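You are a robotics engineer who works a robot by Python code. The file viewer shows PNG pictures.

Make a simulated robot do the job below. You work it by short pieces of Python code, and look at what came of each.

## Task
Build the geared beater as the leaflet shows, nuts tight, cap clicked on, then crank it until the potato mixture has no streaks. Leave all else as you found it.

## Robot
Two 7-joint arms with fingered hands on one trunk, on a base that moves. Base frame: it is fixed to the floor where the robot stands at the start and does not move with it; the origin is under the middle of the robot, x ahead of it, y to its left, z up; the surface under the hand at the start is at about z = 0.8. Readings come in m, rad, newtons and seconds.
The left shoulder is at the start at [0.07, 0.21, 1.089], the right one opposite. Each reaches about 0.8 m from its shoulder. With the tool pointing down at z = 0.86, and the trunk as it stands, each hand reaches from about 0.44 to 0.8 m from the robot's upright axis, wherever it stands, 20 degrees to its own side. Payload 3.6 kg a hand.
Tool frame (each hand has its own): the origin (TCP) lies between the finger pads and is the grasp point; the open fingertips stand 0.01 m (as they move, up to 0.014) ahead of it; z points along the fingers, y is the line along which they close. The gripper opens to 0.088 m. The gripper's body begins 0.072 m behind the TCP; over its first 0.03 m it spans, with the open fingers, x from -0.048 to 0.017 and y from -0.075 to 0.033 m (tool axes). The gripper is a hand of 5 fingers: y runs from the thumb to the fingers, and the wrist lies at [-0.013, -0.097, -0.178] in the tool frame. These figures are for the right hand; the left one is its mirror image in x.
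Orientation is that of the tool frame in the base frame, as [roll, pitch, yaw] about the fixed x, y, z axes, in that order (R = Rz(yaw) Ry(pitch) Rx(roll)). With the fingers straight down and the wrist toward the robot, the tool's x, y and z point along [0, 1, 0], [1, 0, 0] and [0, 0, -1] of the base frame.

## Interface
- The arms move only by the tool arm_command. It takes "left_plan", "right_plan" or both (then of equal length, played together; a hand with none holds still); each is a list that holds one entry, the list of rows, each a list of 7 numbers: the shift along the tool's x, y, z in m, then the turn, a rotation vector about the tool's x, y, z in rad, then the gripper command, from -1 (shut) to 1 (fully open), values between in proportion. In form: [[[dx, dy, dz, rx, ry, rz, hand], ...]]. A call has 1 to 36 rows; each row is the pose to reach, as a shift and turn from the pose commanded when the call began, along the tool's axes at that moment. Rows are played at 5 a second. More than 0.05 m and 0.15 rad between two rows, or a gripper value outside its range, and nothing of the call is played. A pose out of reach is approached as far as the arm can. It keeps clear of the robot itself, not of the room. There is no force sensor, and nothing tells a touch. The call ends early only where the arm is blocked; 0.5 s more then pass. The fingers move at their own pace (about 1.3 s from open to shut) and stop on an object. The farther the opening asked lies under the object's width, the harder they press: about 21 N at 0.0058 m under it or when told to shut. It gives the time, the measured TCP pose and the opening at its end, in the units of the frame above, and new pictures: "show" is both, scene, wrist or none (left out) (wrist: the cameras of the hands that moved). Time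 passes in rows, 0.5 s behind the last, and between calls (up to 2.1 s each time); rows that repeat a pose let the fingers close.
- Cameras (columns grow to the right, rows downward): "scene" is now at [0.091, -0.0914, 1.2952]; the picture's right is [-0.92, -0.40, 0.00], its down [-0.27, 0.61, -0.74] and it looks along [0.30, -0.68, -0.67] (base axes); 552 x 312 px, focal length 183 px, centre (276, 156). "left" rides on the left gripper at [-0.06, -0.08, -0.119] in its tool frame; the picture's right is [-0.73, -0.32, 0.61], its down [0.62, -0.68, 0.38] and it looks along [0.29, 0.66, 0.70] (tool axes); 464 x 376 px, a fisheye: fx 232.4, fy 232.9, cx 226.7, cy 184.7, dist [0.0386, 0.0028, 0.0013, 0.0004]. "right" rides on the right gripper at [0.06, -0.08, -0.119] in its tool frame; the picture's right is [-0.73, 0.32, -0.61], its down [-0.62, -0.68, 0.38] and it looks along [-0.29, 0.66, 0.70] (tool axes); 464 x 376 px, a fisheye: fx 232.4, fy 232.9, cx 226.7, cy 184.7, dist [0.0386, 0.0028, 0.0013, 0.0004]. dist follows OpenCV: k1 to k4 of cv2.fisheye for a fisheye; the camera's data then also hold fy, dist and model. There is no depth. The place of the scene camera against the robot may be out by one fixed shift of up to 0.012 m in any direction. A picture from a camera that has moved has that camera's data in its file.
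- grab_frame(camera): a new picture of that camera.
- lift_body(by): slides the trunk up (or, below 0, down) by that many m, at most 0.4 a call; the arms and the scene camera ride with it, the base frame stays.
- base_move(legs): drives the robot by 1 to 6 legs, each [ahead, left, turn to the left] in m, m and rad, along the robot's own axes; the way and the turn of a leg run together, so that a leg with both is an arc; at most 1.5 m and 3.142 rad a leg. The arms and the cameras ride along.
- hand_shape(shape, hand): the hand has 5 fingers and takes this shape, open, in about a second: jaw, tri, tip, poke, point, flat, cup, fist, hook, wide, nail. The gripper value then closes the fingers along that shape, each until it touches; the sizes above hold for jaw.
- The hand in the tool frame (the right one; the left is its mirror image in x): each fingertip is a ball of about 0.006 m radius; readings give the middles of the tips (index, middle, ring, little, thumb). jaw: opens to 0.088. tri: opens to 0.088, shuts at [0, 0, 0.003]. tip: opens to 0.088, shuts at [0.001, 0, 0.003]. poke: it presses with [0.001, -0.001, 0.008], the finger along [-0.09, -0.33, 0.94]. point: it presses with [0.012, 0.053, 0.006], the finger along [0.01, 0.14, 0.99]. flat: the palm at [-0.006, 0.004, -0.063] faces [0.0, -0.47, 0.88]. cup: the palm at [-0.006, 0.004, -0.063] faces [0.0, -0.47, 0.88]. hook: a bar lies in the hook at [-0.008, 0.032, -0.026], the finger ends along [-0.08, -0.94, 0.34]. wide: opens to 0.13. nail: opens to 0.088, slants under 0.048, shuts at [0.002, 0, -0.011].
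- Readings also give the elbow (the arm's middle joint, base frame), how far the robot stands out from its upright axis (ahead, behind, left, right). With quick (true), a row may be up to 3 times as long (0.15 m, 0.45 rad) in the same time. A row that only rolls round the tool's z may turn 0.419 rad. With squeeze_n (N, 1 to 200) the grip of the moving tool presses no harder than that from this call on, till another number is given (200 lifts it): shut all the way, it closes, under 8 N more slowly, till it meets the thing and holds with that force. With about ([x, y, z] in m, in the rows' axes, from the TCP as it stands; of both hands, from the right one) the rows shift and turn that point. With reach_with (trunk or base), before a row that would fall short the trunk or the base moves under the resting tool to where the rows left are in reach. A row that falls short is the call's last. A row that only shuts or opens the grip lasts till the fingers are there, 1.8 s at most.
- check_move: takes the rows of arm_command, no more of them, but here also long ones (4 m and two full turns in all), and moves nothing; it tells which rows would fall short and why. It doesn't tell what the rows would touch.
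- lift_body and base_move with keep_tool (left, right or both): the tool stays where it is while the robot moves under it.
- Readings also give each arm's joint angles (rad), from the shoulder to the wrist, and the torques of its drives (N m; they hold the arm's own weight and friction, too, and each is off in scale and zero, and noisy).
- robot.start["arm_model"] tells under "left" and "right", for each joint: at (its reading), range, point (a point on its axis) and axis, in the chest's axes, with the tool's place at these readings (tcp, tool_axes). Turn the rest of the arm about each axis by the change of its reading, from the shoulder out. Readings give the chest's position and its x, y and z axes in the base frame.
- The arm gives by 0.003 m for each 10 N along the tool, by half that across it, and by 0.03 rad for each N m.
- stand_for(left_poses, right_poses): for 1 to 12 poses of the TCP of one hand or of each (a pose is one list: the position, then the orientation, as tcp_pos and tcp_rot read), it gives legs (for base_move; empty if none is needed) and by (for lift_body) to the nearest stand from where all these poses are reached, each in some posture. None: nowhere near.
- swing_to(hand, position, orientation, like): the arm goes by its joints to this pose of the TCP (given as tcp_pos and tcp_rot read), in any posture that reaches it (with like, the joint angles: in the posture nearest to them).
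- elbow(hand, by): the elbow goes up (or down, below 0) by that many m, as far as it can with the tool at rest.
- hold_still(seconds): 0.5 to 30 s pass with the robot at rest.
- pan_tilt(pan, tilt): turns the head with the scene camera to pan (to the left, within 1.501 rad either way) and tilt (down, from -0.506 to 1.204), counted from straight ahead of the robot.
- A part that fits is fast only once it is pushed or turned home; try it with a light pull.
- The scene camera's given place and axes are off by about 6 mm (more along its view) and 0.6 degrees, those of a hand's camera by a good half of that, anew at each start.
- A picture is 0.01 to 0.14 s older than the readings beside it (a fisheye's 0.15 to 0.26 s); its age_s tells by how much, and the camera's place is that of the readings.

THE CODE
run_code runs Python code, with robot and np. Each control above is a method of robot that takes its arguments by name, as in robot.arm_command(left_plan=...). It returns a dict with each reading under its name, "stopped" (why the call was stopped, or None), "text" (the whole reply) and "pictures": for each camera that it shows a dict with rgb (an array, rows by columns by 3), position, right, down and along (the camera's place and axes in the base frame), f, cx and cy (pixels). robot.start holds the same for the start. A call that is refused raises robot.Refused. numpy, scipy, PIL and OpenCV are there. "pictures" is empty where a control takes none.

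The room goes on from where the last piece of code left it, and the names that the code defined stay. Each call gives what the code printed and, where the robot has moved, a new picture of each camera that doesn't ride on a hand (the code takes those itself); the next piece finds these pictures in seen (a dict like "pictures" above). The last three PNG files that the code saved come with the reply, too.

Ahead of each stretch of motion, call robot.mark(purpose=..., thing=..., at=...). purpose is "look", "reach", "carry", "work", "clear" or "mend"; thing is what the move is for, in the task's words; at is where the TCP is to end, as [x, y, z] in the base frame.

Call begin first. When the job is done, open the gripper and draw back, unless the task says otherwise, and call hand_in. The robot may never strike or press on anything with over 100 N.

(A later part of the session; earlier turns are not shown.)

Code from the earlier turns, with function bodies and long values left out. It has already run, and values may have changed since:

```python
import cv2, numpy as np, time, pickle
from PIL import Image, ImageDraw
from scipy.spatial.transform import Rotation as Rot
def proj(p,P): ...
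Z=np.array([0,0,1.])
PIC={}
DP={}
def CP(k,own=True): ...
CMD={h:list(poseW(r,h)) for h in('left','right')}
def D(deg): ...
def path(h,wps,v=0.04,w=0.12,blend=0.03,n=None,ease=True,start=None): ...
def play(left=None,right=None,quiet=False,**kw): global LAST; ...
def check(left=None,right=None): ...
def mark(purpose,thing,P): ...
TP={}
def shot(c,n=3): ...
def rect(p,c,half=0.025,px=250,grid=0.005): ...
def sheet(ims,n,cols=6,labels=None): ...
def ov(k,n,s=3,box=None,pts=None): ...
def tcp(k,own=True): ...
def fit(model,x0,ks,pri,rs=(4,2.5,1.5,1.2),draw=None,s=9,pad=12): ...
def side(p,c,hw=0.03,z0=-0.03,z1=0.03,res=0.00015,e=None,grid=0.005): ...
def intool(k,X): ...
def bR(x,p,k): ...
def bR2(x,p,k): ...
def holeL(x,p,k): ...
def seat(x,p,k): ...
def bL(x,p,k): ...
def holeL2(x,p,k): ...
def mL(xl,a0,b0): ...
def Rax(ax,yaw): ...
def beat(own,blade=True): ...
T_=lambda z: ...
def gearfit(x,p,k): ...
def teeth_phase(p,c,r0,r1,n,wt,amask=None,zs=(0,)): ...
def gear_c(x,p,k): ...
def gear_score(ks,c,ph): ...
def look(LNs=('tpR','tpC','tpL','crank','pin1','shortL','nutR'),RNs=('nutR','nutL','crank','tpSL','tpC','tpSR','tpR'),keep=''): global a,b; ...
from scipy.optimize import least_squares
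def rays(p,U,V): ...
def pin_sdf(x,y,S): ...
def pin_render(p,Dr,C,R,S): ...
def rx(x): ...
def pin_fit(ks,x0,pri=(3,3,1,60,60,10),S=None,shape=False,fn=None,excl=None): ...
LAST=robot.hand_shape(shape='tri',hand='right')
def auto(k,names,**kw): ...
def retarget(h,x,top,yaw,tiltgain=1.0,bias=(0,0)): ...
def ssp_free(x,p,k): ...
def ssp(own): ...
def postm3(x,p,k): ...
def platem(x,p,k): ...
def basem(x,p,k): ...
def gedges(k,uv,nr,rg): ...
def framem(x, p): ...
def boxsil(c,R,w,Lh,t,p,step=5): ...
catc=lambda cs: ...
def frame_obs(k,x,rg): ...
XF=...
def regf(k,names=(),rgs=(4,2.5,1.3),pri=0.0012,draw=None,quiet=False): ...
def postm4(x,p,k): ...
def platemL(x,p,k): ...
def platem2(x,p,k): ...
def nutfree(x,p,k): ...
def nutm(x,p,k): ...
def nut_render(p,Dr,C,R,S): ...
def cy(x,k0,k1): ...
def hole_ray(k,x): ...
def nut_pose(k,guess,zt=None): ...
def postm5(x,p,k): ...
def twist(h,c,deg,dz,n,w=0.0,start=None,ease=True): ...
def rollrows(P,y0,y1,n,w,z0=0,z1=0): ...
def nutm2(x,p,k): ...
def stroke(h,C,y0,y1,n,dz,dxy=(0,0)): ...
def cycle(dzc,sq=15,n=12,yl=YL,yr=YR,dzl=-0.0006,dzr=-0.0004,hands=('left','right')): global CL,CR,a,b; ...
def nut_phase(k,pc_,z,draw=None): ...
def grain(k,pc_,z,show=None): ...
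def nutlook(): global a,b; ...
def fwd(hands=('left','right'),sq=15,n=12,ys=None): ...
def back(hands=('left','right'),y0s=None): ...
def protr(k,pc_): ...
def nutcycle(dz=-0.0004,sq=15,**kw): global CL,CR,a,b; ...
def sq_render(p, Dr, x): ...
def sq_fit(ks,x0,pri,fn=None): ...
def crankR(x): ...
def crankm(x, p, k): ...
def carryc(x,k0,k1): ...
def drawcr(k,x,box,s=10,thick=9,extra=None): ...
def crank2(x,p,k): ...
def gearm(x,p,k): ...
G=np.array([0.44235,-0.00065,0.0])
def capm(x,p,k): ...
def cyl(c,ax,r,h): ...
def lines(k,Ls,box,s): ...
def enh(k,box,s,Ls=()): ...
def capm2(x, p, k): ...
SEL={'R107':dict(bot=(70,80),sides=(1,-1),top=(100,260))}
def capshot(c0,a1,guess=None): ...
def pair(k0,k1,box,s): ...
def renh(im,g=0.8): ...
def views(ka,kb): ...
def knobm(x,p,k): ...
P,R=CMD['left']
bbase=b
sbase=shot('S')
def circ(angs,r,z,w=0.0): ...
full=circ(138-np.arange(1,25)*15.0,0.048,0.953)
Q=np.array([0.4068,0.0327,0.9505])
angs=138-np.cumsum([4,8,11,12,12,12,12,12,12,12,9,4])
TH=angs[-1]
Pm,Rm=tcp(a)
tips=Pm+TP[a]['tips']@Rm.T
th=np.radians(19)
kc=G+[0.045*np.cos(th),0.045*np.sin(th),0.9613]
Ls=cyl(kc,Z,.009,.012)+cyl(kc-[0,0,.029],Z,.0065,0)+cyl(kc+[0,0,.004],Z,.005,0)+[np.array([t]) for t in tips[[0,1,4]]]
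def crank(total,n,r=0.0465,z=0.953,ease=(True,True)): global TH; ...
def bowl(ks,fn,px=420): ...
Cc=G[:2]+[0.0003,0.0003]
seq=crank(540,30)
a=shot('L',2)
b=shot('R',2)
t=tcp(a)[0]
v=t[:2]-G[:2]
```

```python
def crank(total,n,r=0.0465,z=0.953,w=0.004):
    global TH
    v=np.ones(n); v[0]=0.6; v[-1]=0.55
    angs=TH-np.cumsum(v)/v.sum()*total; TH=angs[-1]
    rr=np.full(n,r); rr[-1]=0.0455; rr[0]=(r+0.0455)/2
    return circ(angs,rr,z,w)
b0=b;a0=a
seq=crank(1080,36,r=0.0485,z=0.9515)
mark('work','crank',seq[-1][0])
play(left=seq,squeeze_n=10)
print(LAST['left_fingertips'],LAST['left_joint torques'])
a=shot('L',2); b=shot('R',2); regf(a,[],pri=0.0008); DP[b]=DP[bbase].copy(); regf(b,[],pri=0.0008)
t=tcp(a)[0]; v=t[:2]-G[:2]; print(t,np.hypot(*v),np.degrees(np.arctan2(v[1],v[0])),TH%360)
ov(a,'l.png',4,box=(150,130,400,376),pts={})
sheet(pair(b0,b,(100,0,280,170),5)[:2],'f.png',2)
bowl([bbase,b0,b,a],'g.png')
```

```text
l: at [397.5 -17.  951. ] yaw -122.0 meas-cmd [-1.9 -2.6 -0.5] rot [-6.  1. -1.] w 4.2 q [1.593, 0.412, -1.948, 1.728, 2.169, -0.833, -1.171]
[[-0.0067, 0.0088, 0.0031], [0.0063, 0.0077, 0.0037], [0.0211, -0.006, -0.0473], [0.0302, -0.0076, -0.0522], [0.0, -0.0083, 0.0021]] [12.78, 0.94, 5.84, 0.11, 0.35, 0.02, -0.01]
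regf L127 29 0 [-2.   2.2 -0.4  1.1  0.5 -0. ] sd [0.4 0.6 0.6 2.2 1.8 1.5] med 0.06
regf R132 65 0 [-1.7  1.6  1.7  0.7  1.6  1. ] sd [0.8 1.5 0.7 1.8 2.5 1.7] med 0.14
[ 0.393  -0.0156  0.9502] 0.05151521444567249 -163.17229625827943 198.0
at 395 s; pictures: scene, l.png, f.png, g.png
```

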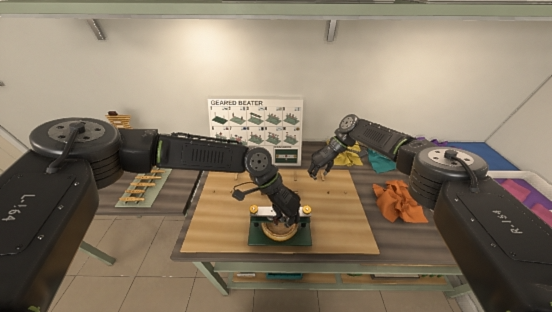

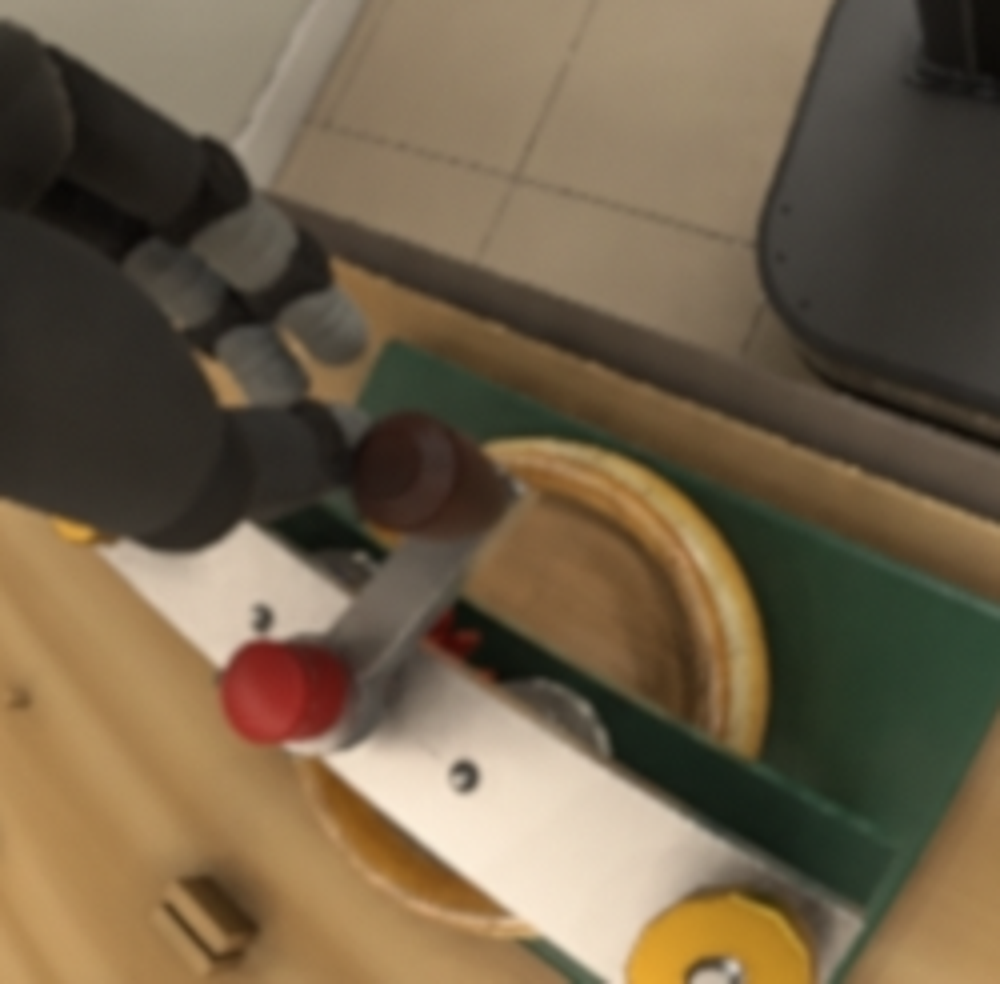

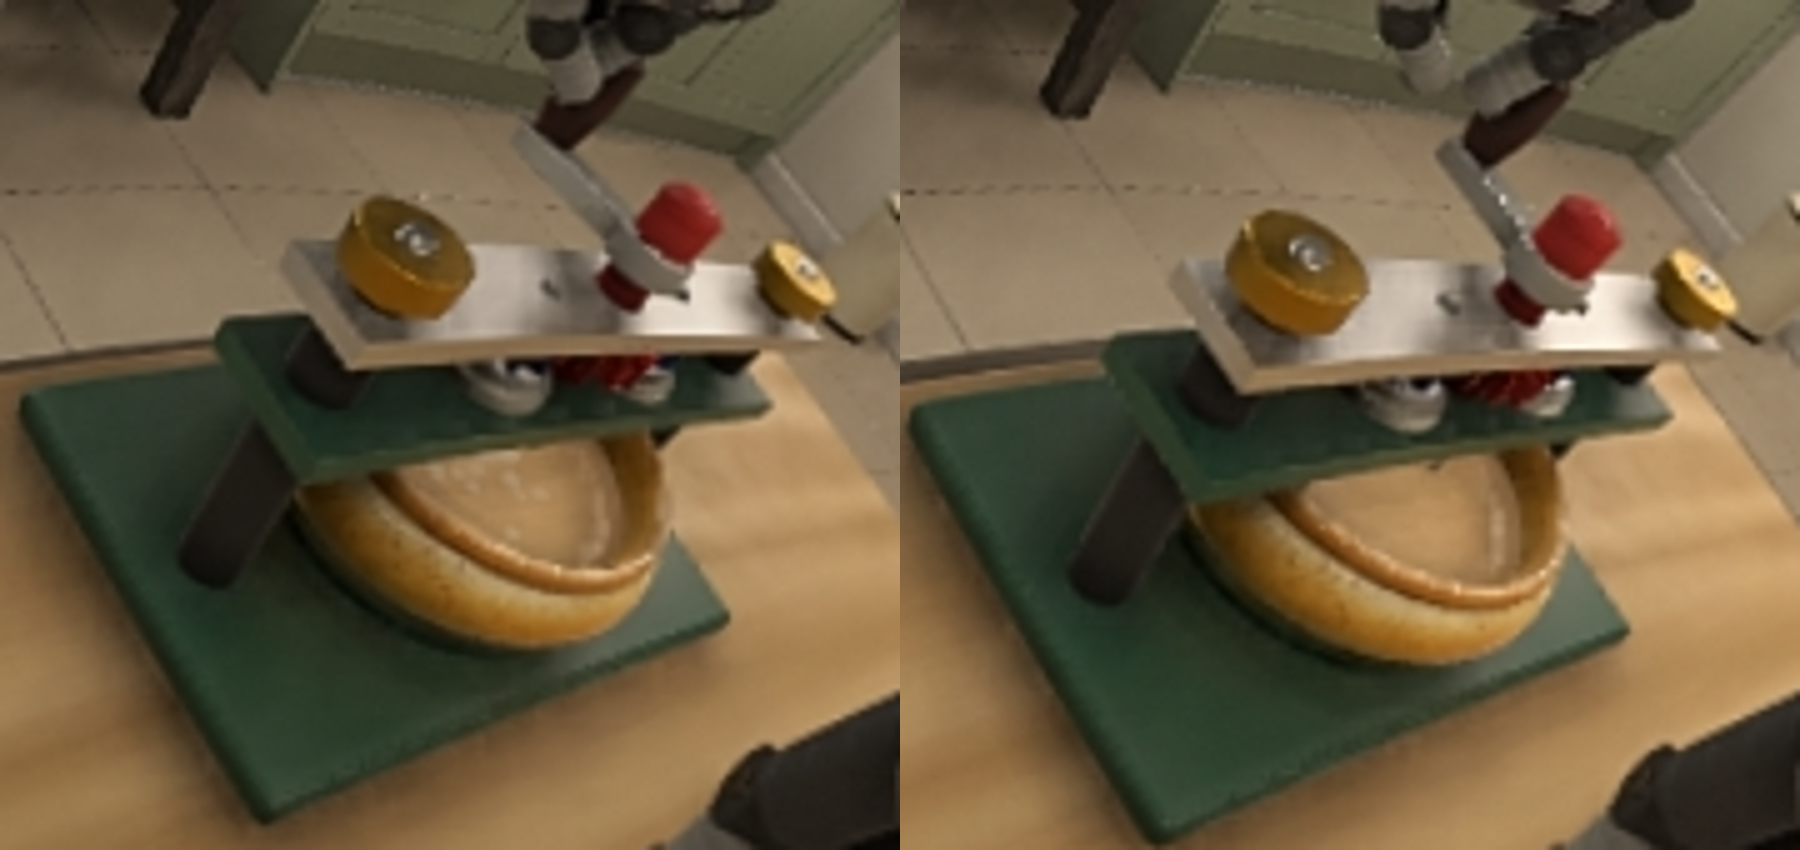

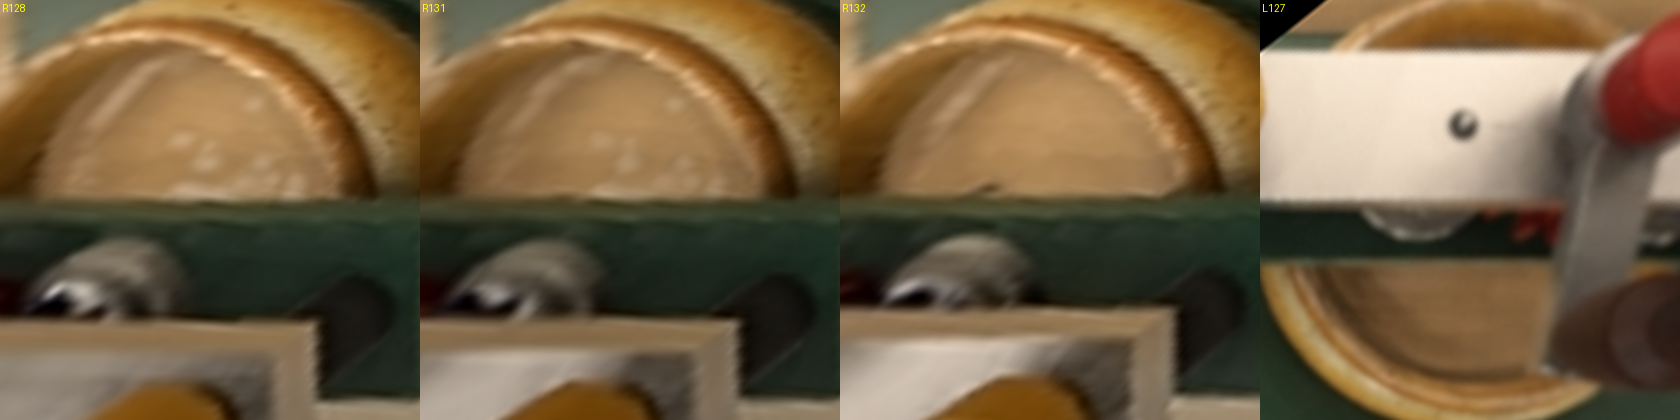

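```python
print(XF)
b=shot('R',6); a=shot('L',6); s=shot('S',6)
DP[b]=DP['R131'].copy()
sheet(pair(sbase,s,(235,190,325,260),7),'f.png',3)
def stretch(k,box,s_):
    A=PIC[k]['rgb'][box[1]:box[3],box[0]:box[2]].astype(float); A=A/A.sum(2,keepdims=True); B=A[...,2]; m=np.median(B)
    return Image.fromarray(np.clip((B-m)*2500+110,0,255).astype(np.uint8)).convert('RGB').resize(((box[2]-box[0])*s_,(box[3]-box[1])*s_),Image.BICUBIC)
bx=(170,80,235,125)
sheet([ov(k,None,9,box=bx,pts={}) for k in(bbase,'R131',b)]+[stretch(k,bx,9) for k in(bbase,'R131',b)],'g.png',3)
```

```text
[443.3435  -0.385  823.4033   1.1645  67.4798 104.9189   6.2855 443.1273  -0.7224 889.7282  -1.4374  20.8804  96.0655   7.9891]
at 395 s; pictures: f.png, g.png
```

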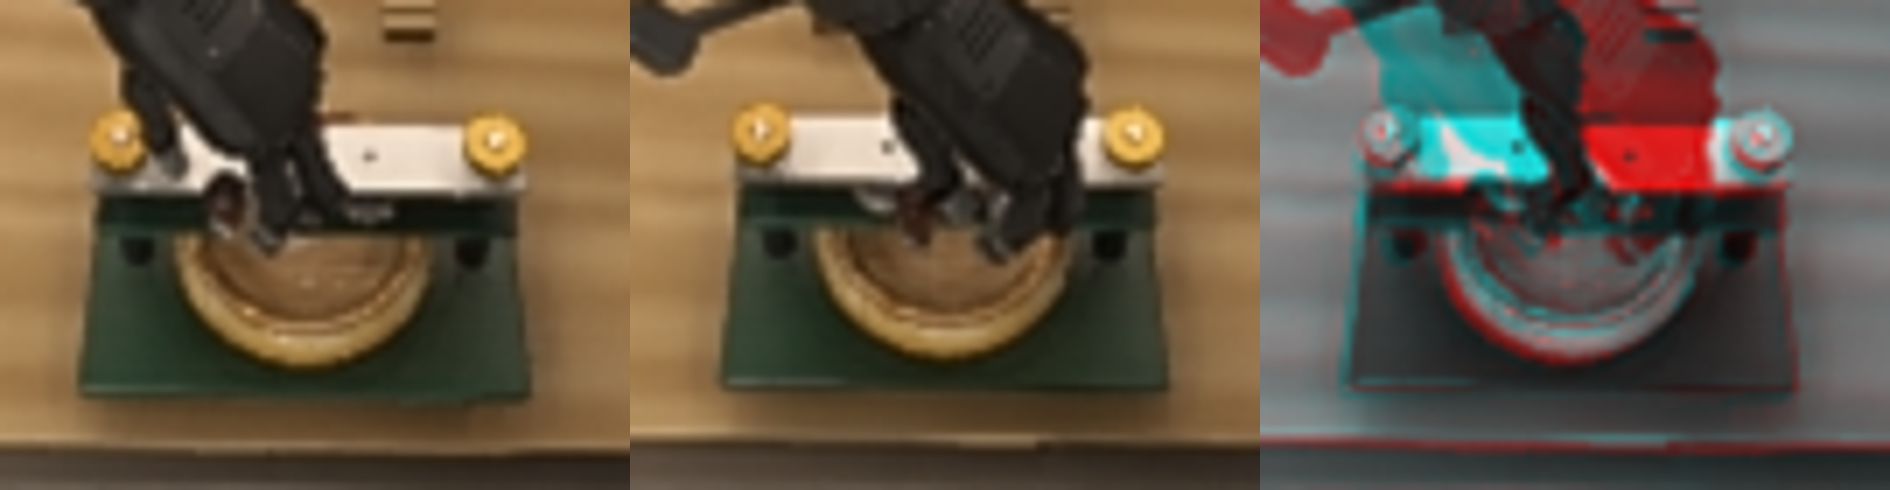

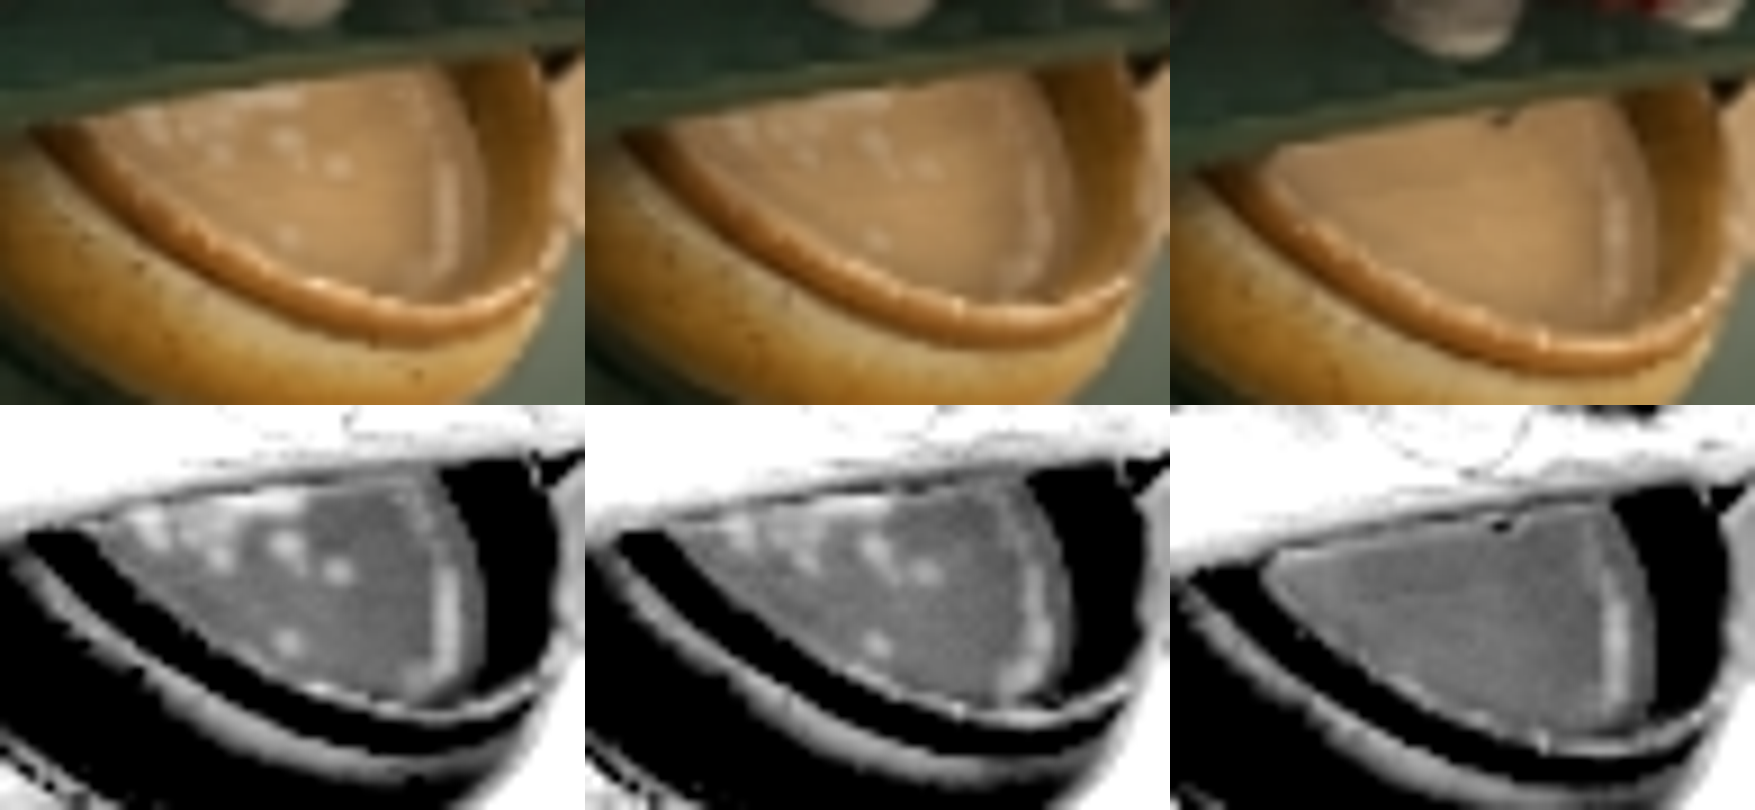

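```python
XF0=XF.copy()
def xfm(d):
    x=XF0.copy(); c=XF0[:2]; Q=np.array([[np.cos(d[2]*1e-3),-np.sin(d[2]*1e-3)],[np.sin(d[2]*1e-3),np.cos(d[2]*1e-3)]])
    x[:2]=c+d[:2]; x[3]+=d[2]; x[7:9]=c+Q@(XF0[7:9]-c)+d[:2]; x[10]+=d[2]; return x
def basefit(ks,d0=(0,0,0),rgs=(7,4,2.5,1.3)):
    d=np.array(d0,float)
    for rg in rgs:
        ob={k:frame_obs(k,xfm(d),rg) for k in ks}
        def f(d): return np.concatenate([(((proj(CP(k),catc(framem(xfm(d),CP(k)))[0])-ob[k][0])*ob[k][1]).sum(1))[ob[k][2]] for k in ks])
        s_=least_squares(f,d,loss='soft_l1',f_scale=0.6); d=s_.x
    print(ks,np.round(d,1),len(s_.fun),np.median(abs(s_.fun)).round(2)); return d
DP.pop(a,None)
dR=basefit([b],(3,-5,0)); dL=basefit([a],dR); dB=basefit([a,b],dR)
XF=xfm(dB); regf(a,[],pri=0.0008); regf(b,[],pri=0.0008)
G0=G.copy(); Q=Rot.from_euler('z',dB[2]*1e-3).as_matrix(); c=np.r_[XF0[:2],0]*1e-3; G=c+Q@(G0-c)+np.r_[dB[:2],0]*1e-3; print(G)
SEL[a]=dict(bot=(-60,60),sides=(1,-1),top=(100,260)); SEL[b]=dict(bot=(-60,60),sides=(1,-1),top=(100,260)); ims=[]
xh2=fit(capm2,[G[0]*1e3-1,G[1]*1e3,935,0,0,9.08,11.45,4.25],[a,b],[3,3,3,30,30,.1,.1,.1],rs=(3,2,1.5,1.2),draw=ims,s=14)
th=np.radians(165); kn4=fit(knobm,[G[0]*1e3+48*np.cos(th),G[1]*1e3+48*np.sin(th),957,8.8],[a],[5,5,.5,.05],rs=(5,3,2,1.2),draw=ims,s=10); sheet(ims,'f.png',3)
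v=kn4[:2]-G[:2]*1e3; print(np.hypot(*v),np.degrees(np.arctan2(v[1],v[0])),intool(a,kn4[:3]*1e-3))
sheet([side(CP(k),g+[0,0,0.90],hw=0.115,z0=-0.085,z1=0.07,res=0.00025,grid=0.02) for k,g in((bbase,G0),(b,G))],'g.png',2)
```

```text
['R133'] [ 4.  -5.4 -1.3] 65 0.19
['L128'] [ 2.  -2.8 -9.4] 33 0.19
['L128', 'R133'] [ 3.5 -2.4  2.9] 87 0.32
regf L128 31 0 [ 1.2 -0.1 -0.3  0.1 -0.6  0.9] sd [0.4 0.4 0.6 1.4 1.9 2. ] med 0.07
regf R133 66 0 [1.1 1.4 1.2 0.3 0.1 0.6] sd [0.6 1.1 0.6 1.6 1.5 1.5] med 0.21
[ 0.4459 -0.0031  0.    ]
  x [444.84  -3.42 933.78 -20.16   4.27   9.04  11.45   4.24] sd [ 0.2   0.21  0.16 24.15 23.12  0.05  0.09  0.1 ] med 0.14 n 66/77
  x [399.87   8.32 956.94   8.79] sd [0.14 0.43 0.48 0.05] med 0.11 n 18/18
47.40299555016318 166.0563272125189 [-11.  -24.1  -6.8]
at 395 s; pictures: f.png, g.png
```

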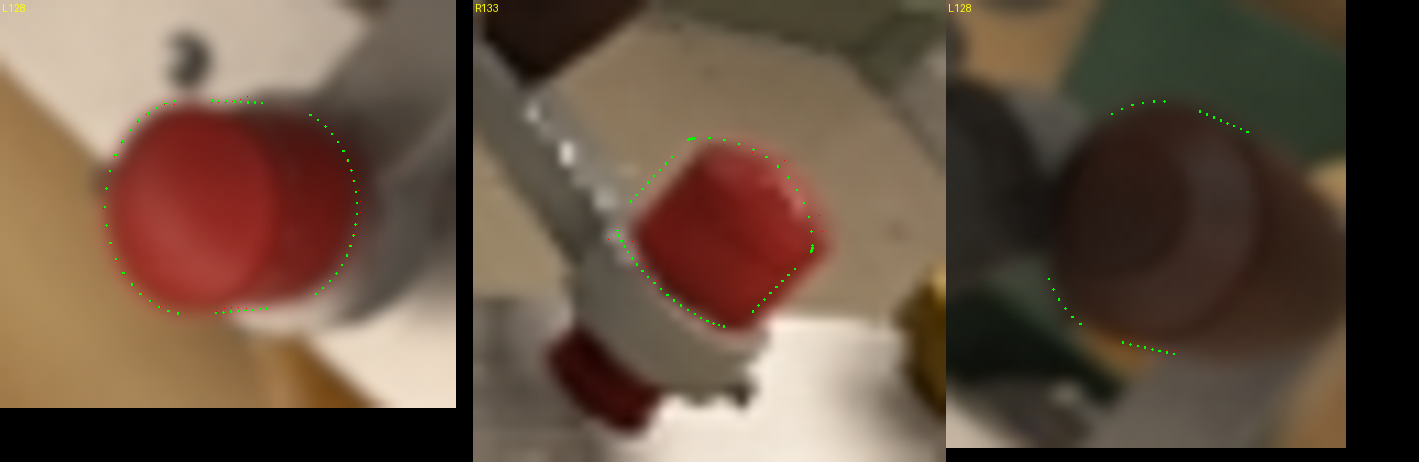

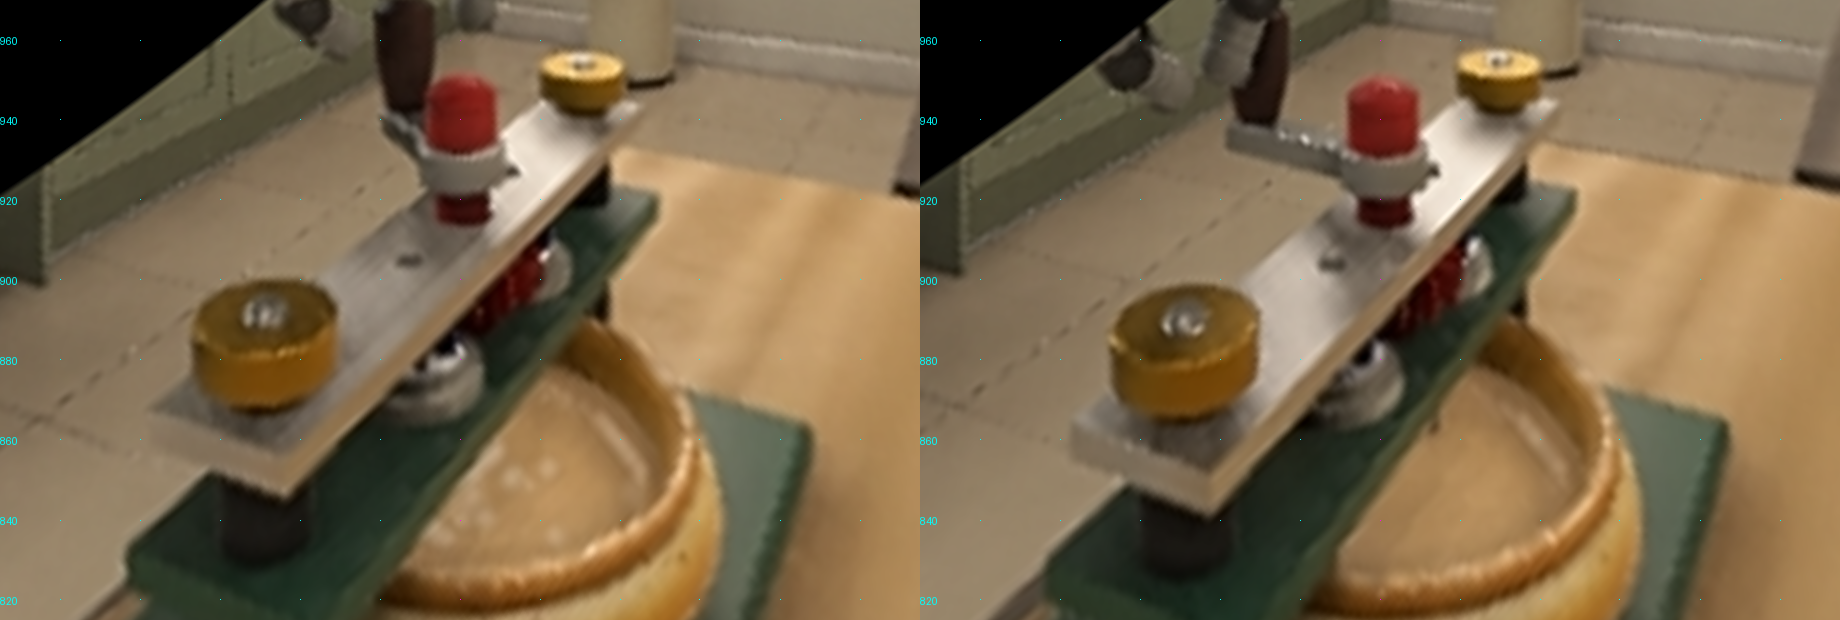

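```python
P,R=CMD['left']
Cg=np.array([0.4460,-0.0037])+[0.0008,0.0008]
ws=np.minimum(0.004+0.012*np.arange(1,37),0.076)
v=np.ones(36); v[:5]=[0.2,0.35,0.5,0.7,0.9]; v[-1]=0.5
angs=187-np.cumsum(v)/v.sum()*720
seq=[]
for t,w in zip(angs,ws):
    tip=np.r_[Cg+0.0462*np.array([np.cos(np.radians(t)),np.sin(np.radians(t))]),0.953]
    seq.append((tip+R@np.array([0,w/2+0.0063,0]),R,w))
print(P,np.round([s_[0] for s_ in seq[:8]],4)); c=check(left=seq)
```

```text
[ 0.3994 -0.0144  0.9515] [[ 0.3931 -0.0172  0.953 ]
 [ 0.39   -0.0161  0.953 ]
 [ 0.3884 -0.0126  0.953 ]
 [ 0.3901 -0.0065  0.953 ]
 [ 0.3972  0.0003  0.953 ]
 [ 0.4093  0.0035  0.953 ]
 [ 0.4265  0.0056  0.953 ]
 [ 0.4434  0.0012  0.953 ]]
every row is in reach
left fingertips at the last pose, as now bent (base frame): [[0.203, -0.528, 0.951], [0.212, -0.539, 0.951], [0.232, -0.541, 1.001], [0.239, -0.549, 1.006], [0.22, -0.524, 0.952]]
at 395 s; pictures: scene
```

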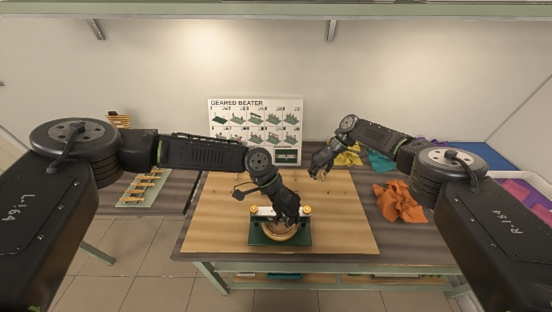

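```python
b0=b;a0=a
mark('work','crank',seq[-1][0])
play(left=seq,squeeze_n=10)
print(LAST['left_fingertips'],LAST['left_joint torques'])
a=shot('L',4); b=shot('R',4); DP[b]=DP[b0].copy()
ov(a,'l.png',3,pts={})
sheet(pair(b0,b,(100,0,280,170),5),'f.png',2)
bx=(170,80,235,125)
sheet([ov(k,None,9,box=bx,pts={}) for k in(bbase,b0,b)]+[stretch(k,bx,9) for k in(bbase,b0,b)],'g.png',3)
```

```text
l: at [374.8 -48.4 953.1] yaw -122.0 meas-cmd [-2.6 -2.3  0.1] rot [-5.  3. -0.] w 78.1 q [1.621, 0.326, -1.977, 1.758, 2.159, -0.756, -1.079]
[[-0.0065, 0.0442, 0.0043], [0.0073, 0.0432, 0.0044], [0.0211, -0.006, -0.0473], [0.0302, -0.0076, -0.0522], [0.001, -0.0428, 0.0027]] [12.64, 1.0, 4.78, -0.13, 0.25, -0.09, 0.03]
at 403 s; pictures: scene, l.png, f.png, g.png
```

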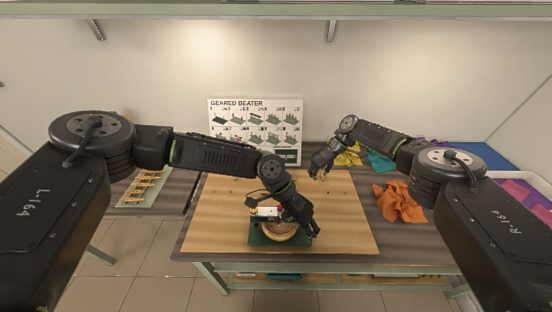

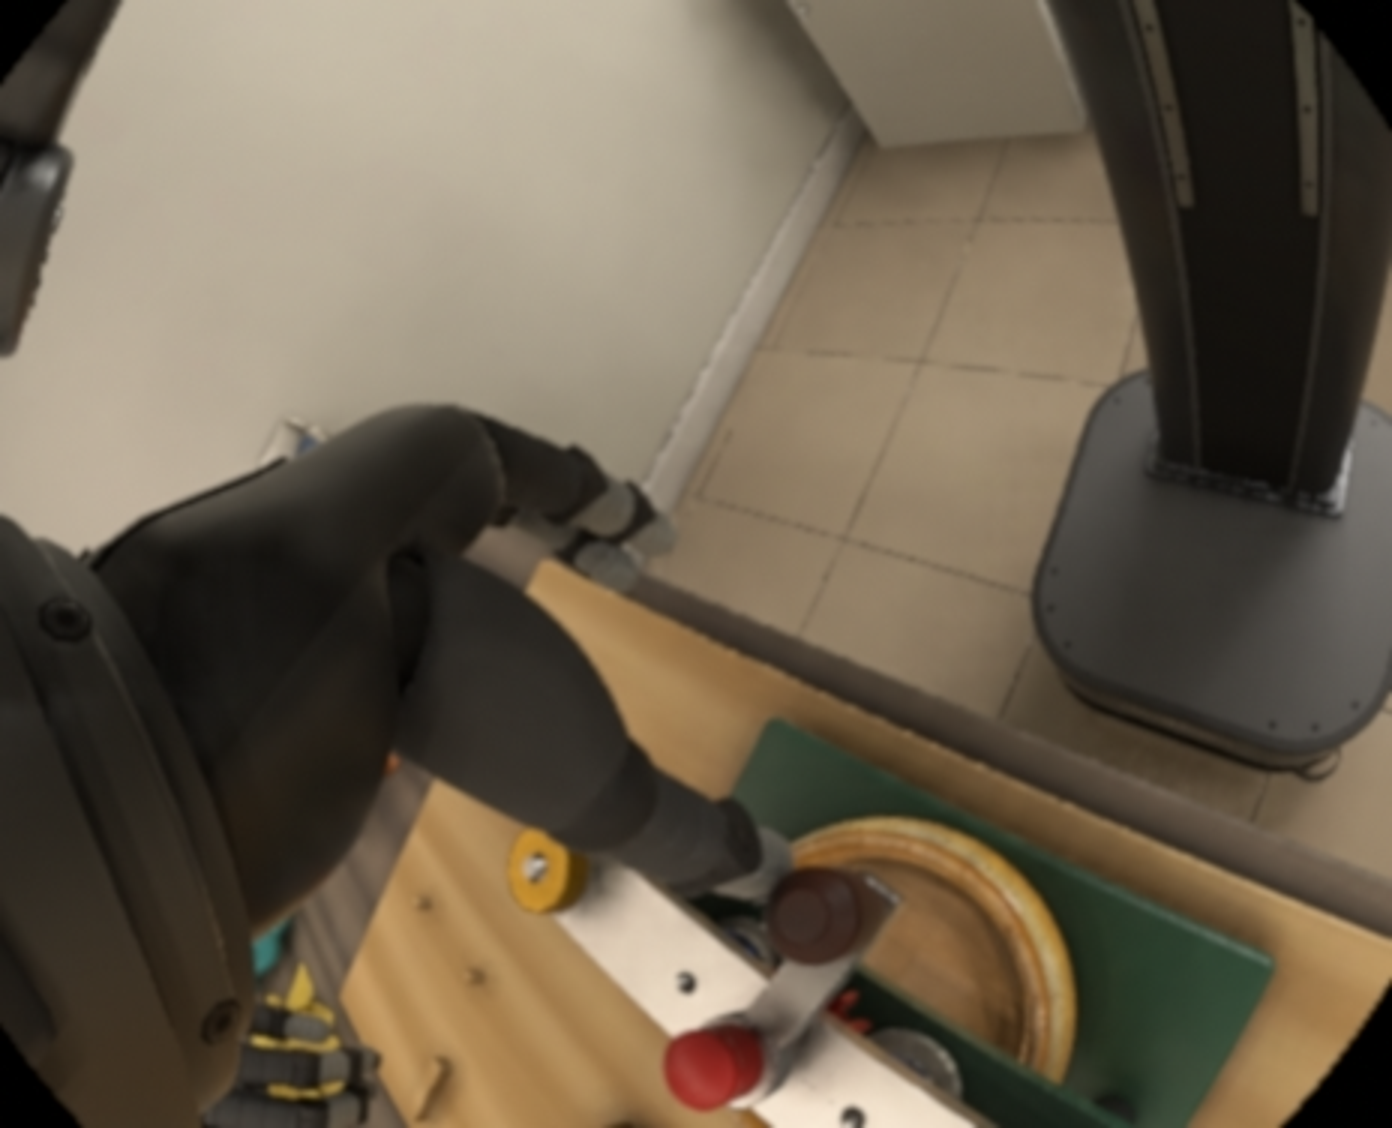

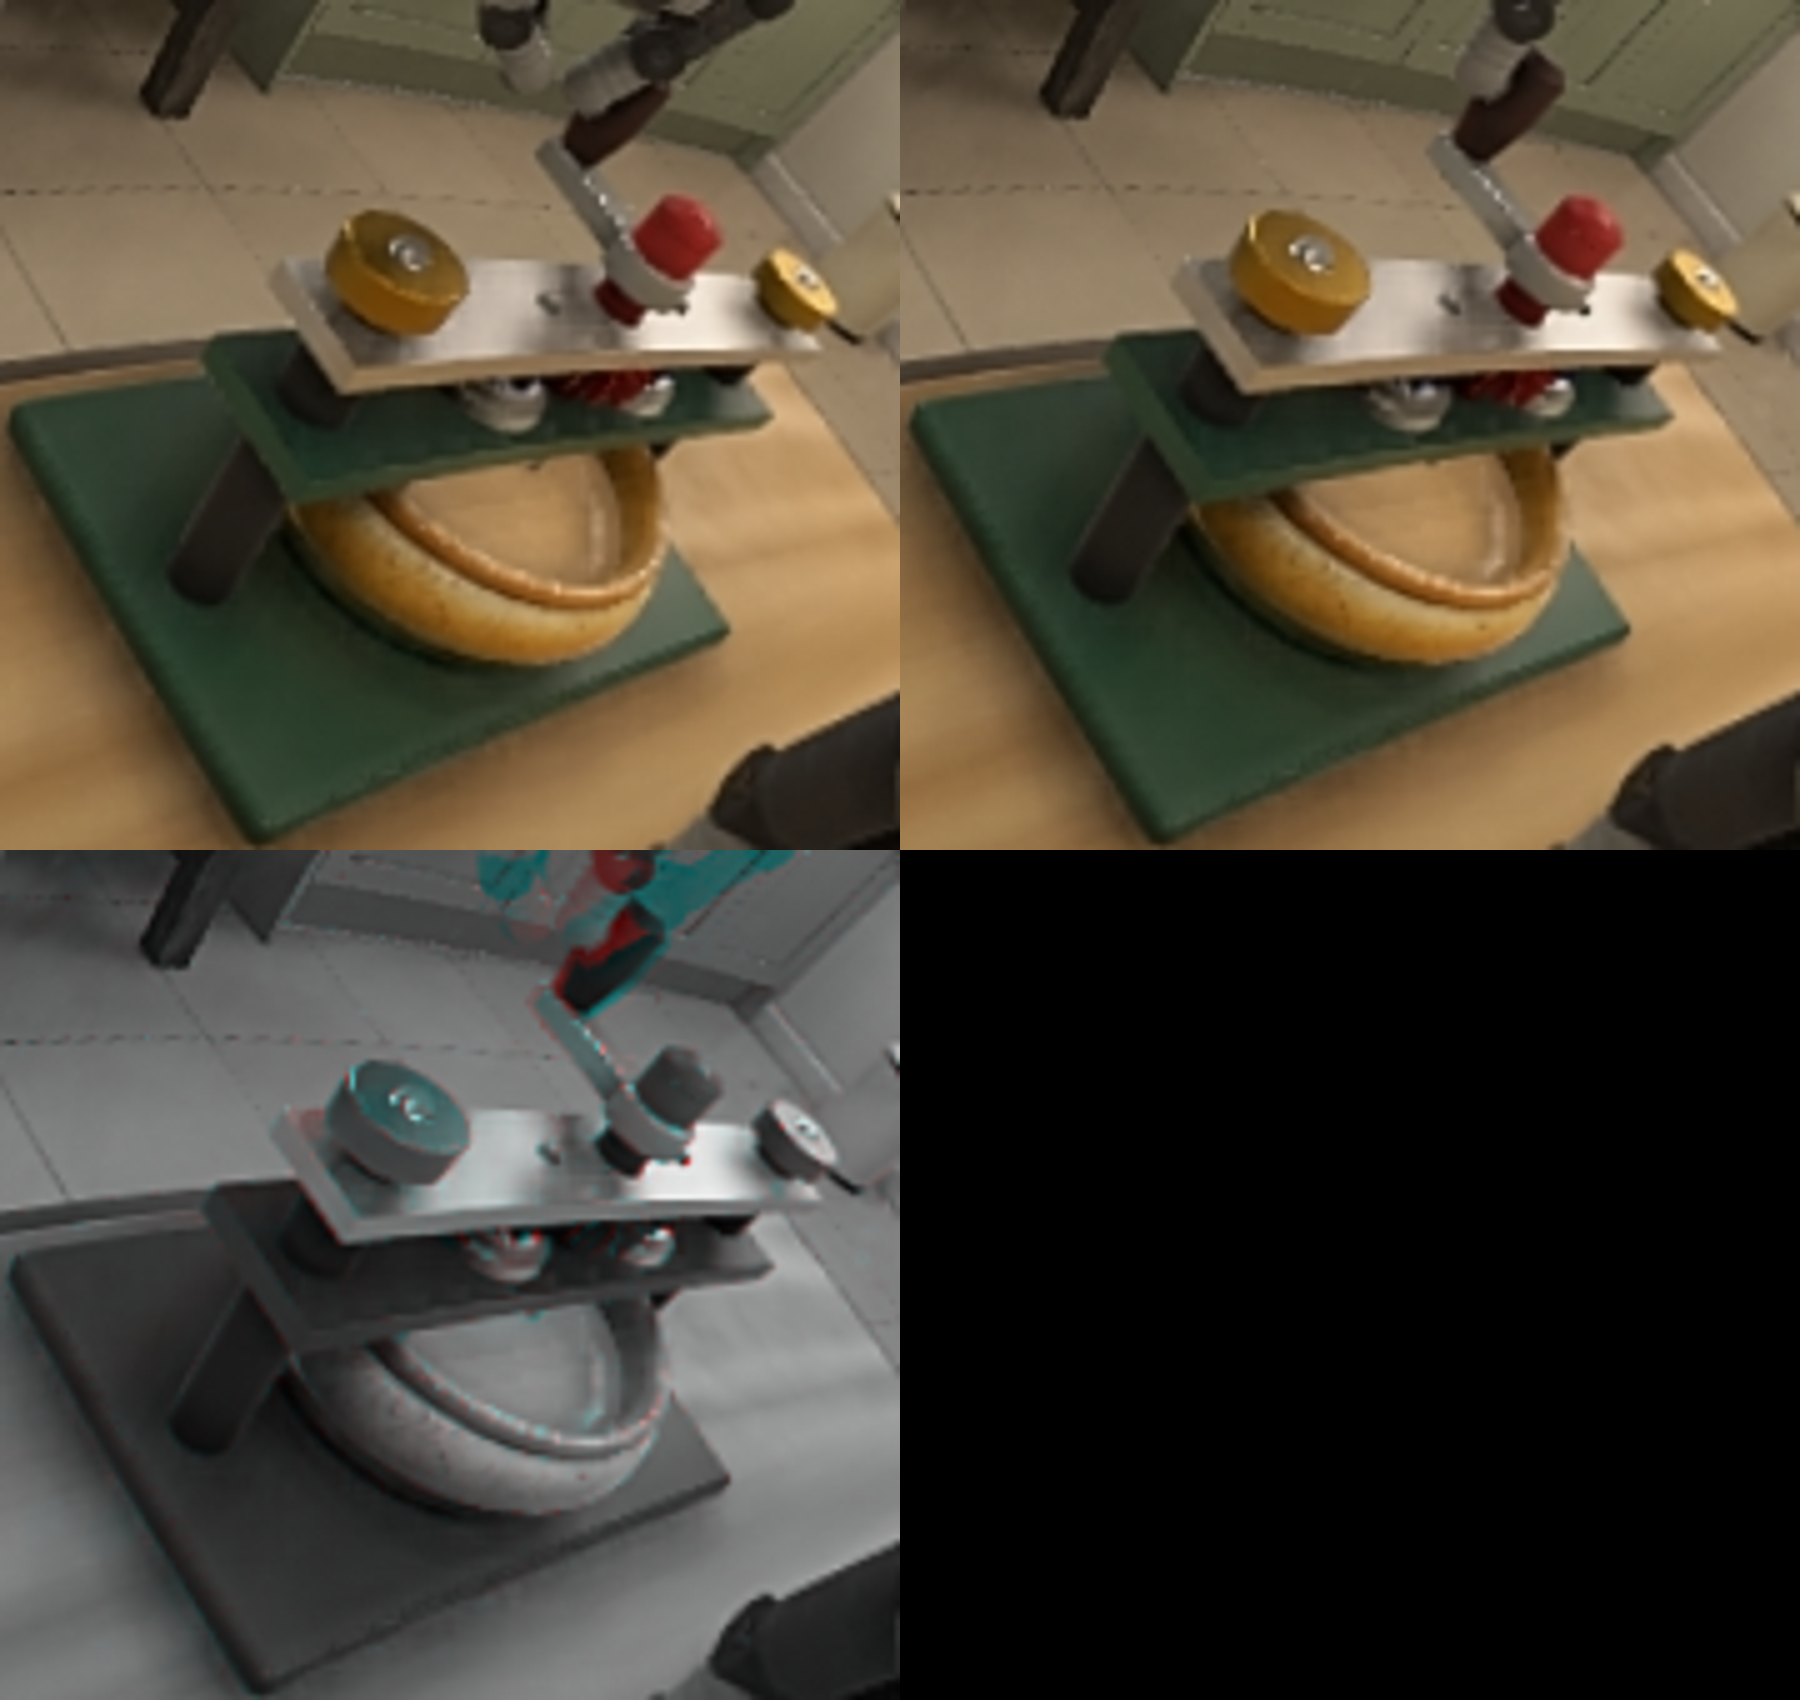

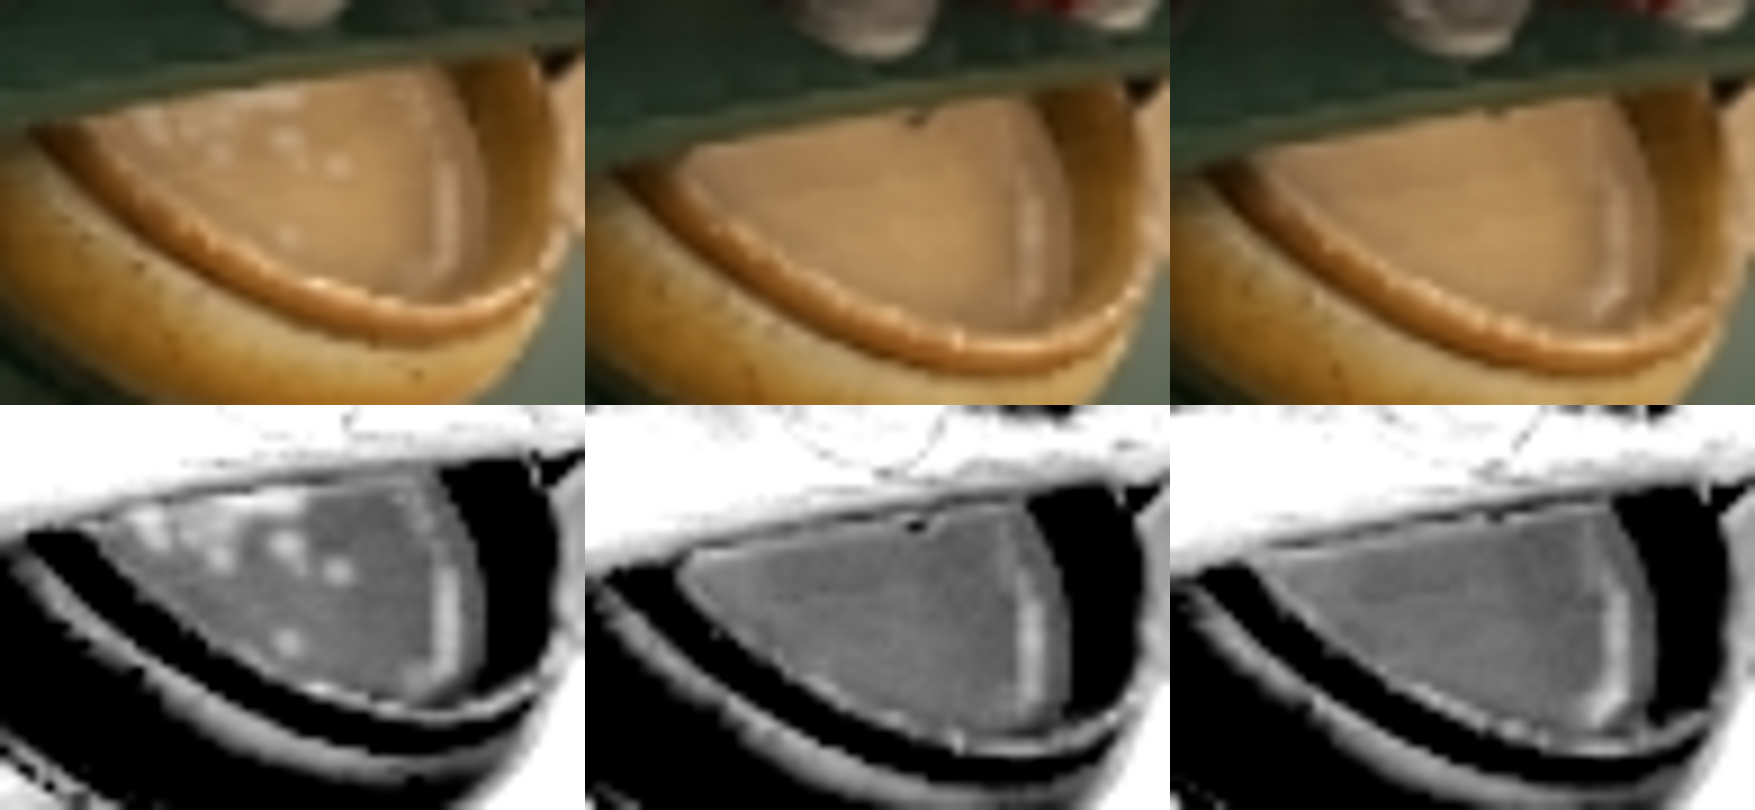

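```python
P,R=CMD['left']; PR,RR=CMD['right']
EL=np.array([0.47,0.21,1.02]); ER=np.array([0.51,-0.23,1.02])
sl=path('left',[(P+[-0.002,-0.010,0.045],R,0.078),((0.42,0.06,1.025),D(-105),0.088),(EL,D(-80),0.088)],v=0.036,w=0.12,blend=0.025)
sr=path('right',[(ER,D(80),0.088)],n=len(sl))
print(len(sl),np.round([s_[0] for s_ in sl[:4]],3)); c=check(left=sl,right=sr)
if 'every row is in reach' in c['text']:
    mark('clear','geared beater',EL)
    play(left=sl,right=sr,squeeze_n=200)
    a=shot('L',4); b=shot('R',4); s=shot('S',4)
    regf(a,[],pri=0.0015); regf(b,[],pri=0.0015)
    ov(a,'l.png',3,pts={}); ov(b,'r.png',3,pts={}); ov(s,'s.png',3,pts={})
```

```text
11 [[ 0.376 -0.051  0.977]
 [ 0.38  -0.044  1.   ]
 [ 0.391 -0.015  1.008]
 [ 0.403  0.015  1.015]]
every row is in reach
left fingertips at the last pose, as now bent (base frame): [[0.373, -0.361, 1.016], [0.387, -0.363, 1.016], [0.41, -0.317, 1.067], [0.42, -0.317, 1.072], [0.396, -0.277, 1.017]]
right fingertips at the last pose, as now bent (base frame): [[0.281, -0.725, 1.016], [0.293, -0.732, 1.016], [0.291, -0.763, 1.066], [0.298, -0.768, 1.071], [0.265, -0.766, 1.017]]
l: at [ 468.6  208.2 1019.6] yaw -80.2 meas-cmd [-1.4 -1.8 -0.4] rot [-1.  2. -4.] w 86.6 q [1.881, 1.061, -2.1, 1.848, 2.185, -0.826, -0.949]
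r: at [ 509.4 -231.4 1019.1] yaw 79.8 meas-cmd [-0.6 -1.4 -0.9] rot [ 1. -5. -4.] w 84.6 q [1.651, 1.073, -1.806, 1.649, 2.14, -0.997, -1.019]
regf L130 72 0 [-1.6  1.5 -0.1  1.6 -0.9 -0.3] sd [0.9 0.9 1.  2.7 2.5 2.1] med 0.13
regf R135 65 0 [ 0.8  2.1  0.2 -1.1 -2.6  3.8] sd [1.  0.9 1.  2.5 3.2 2.5] med 0.16
at 406 s; pictures: scene, l.png, r.png, s.png
```

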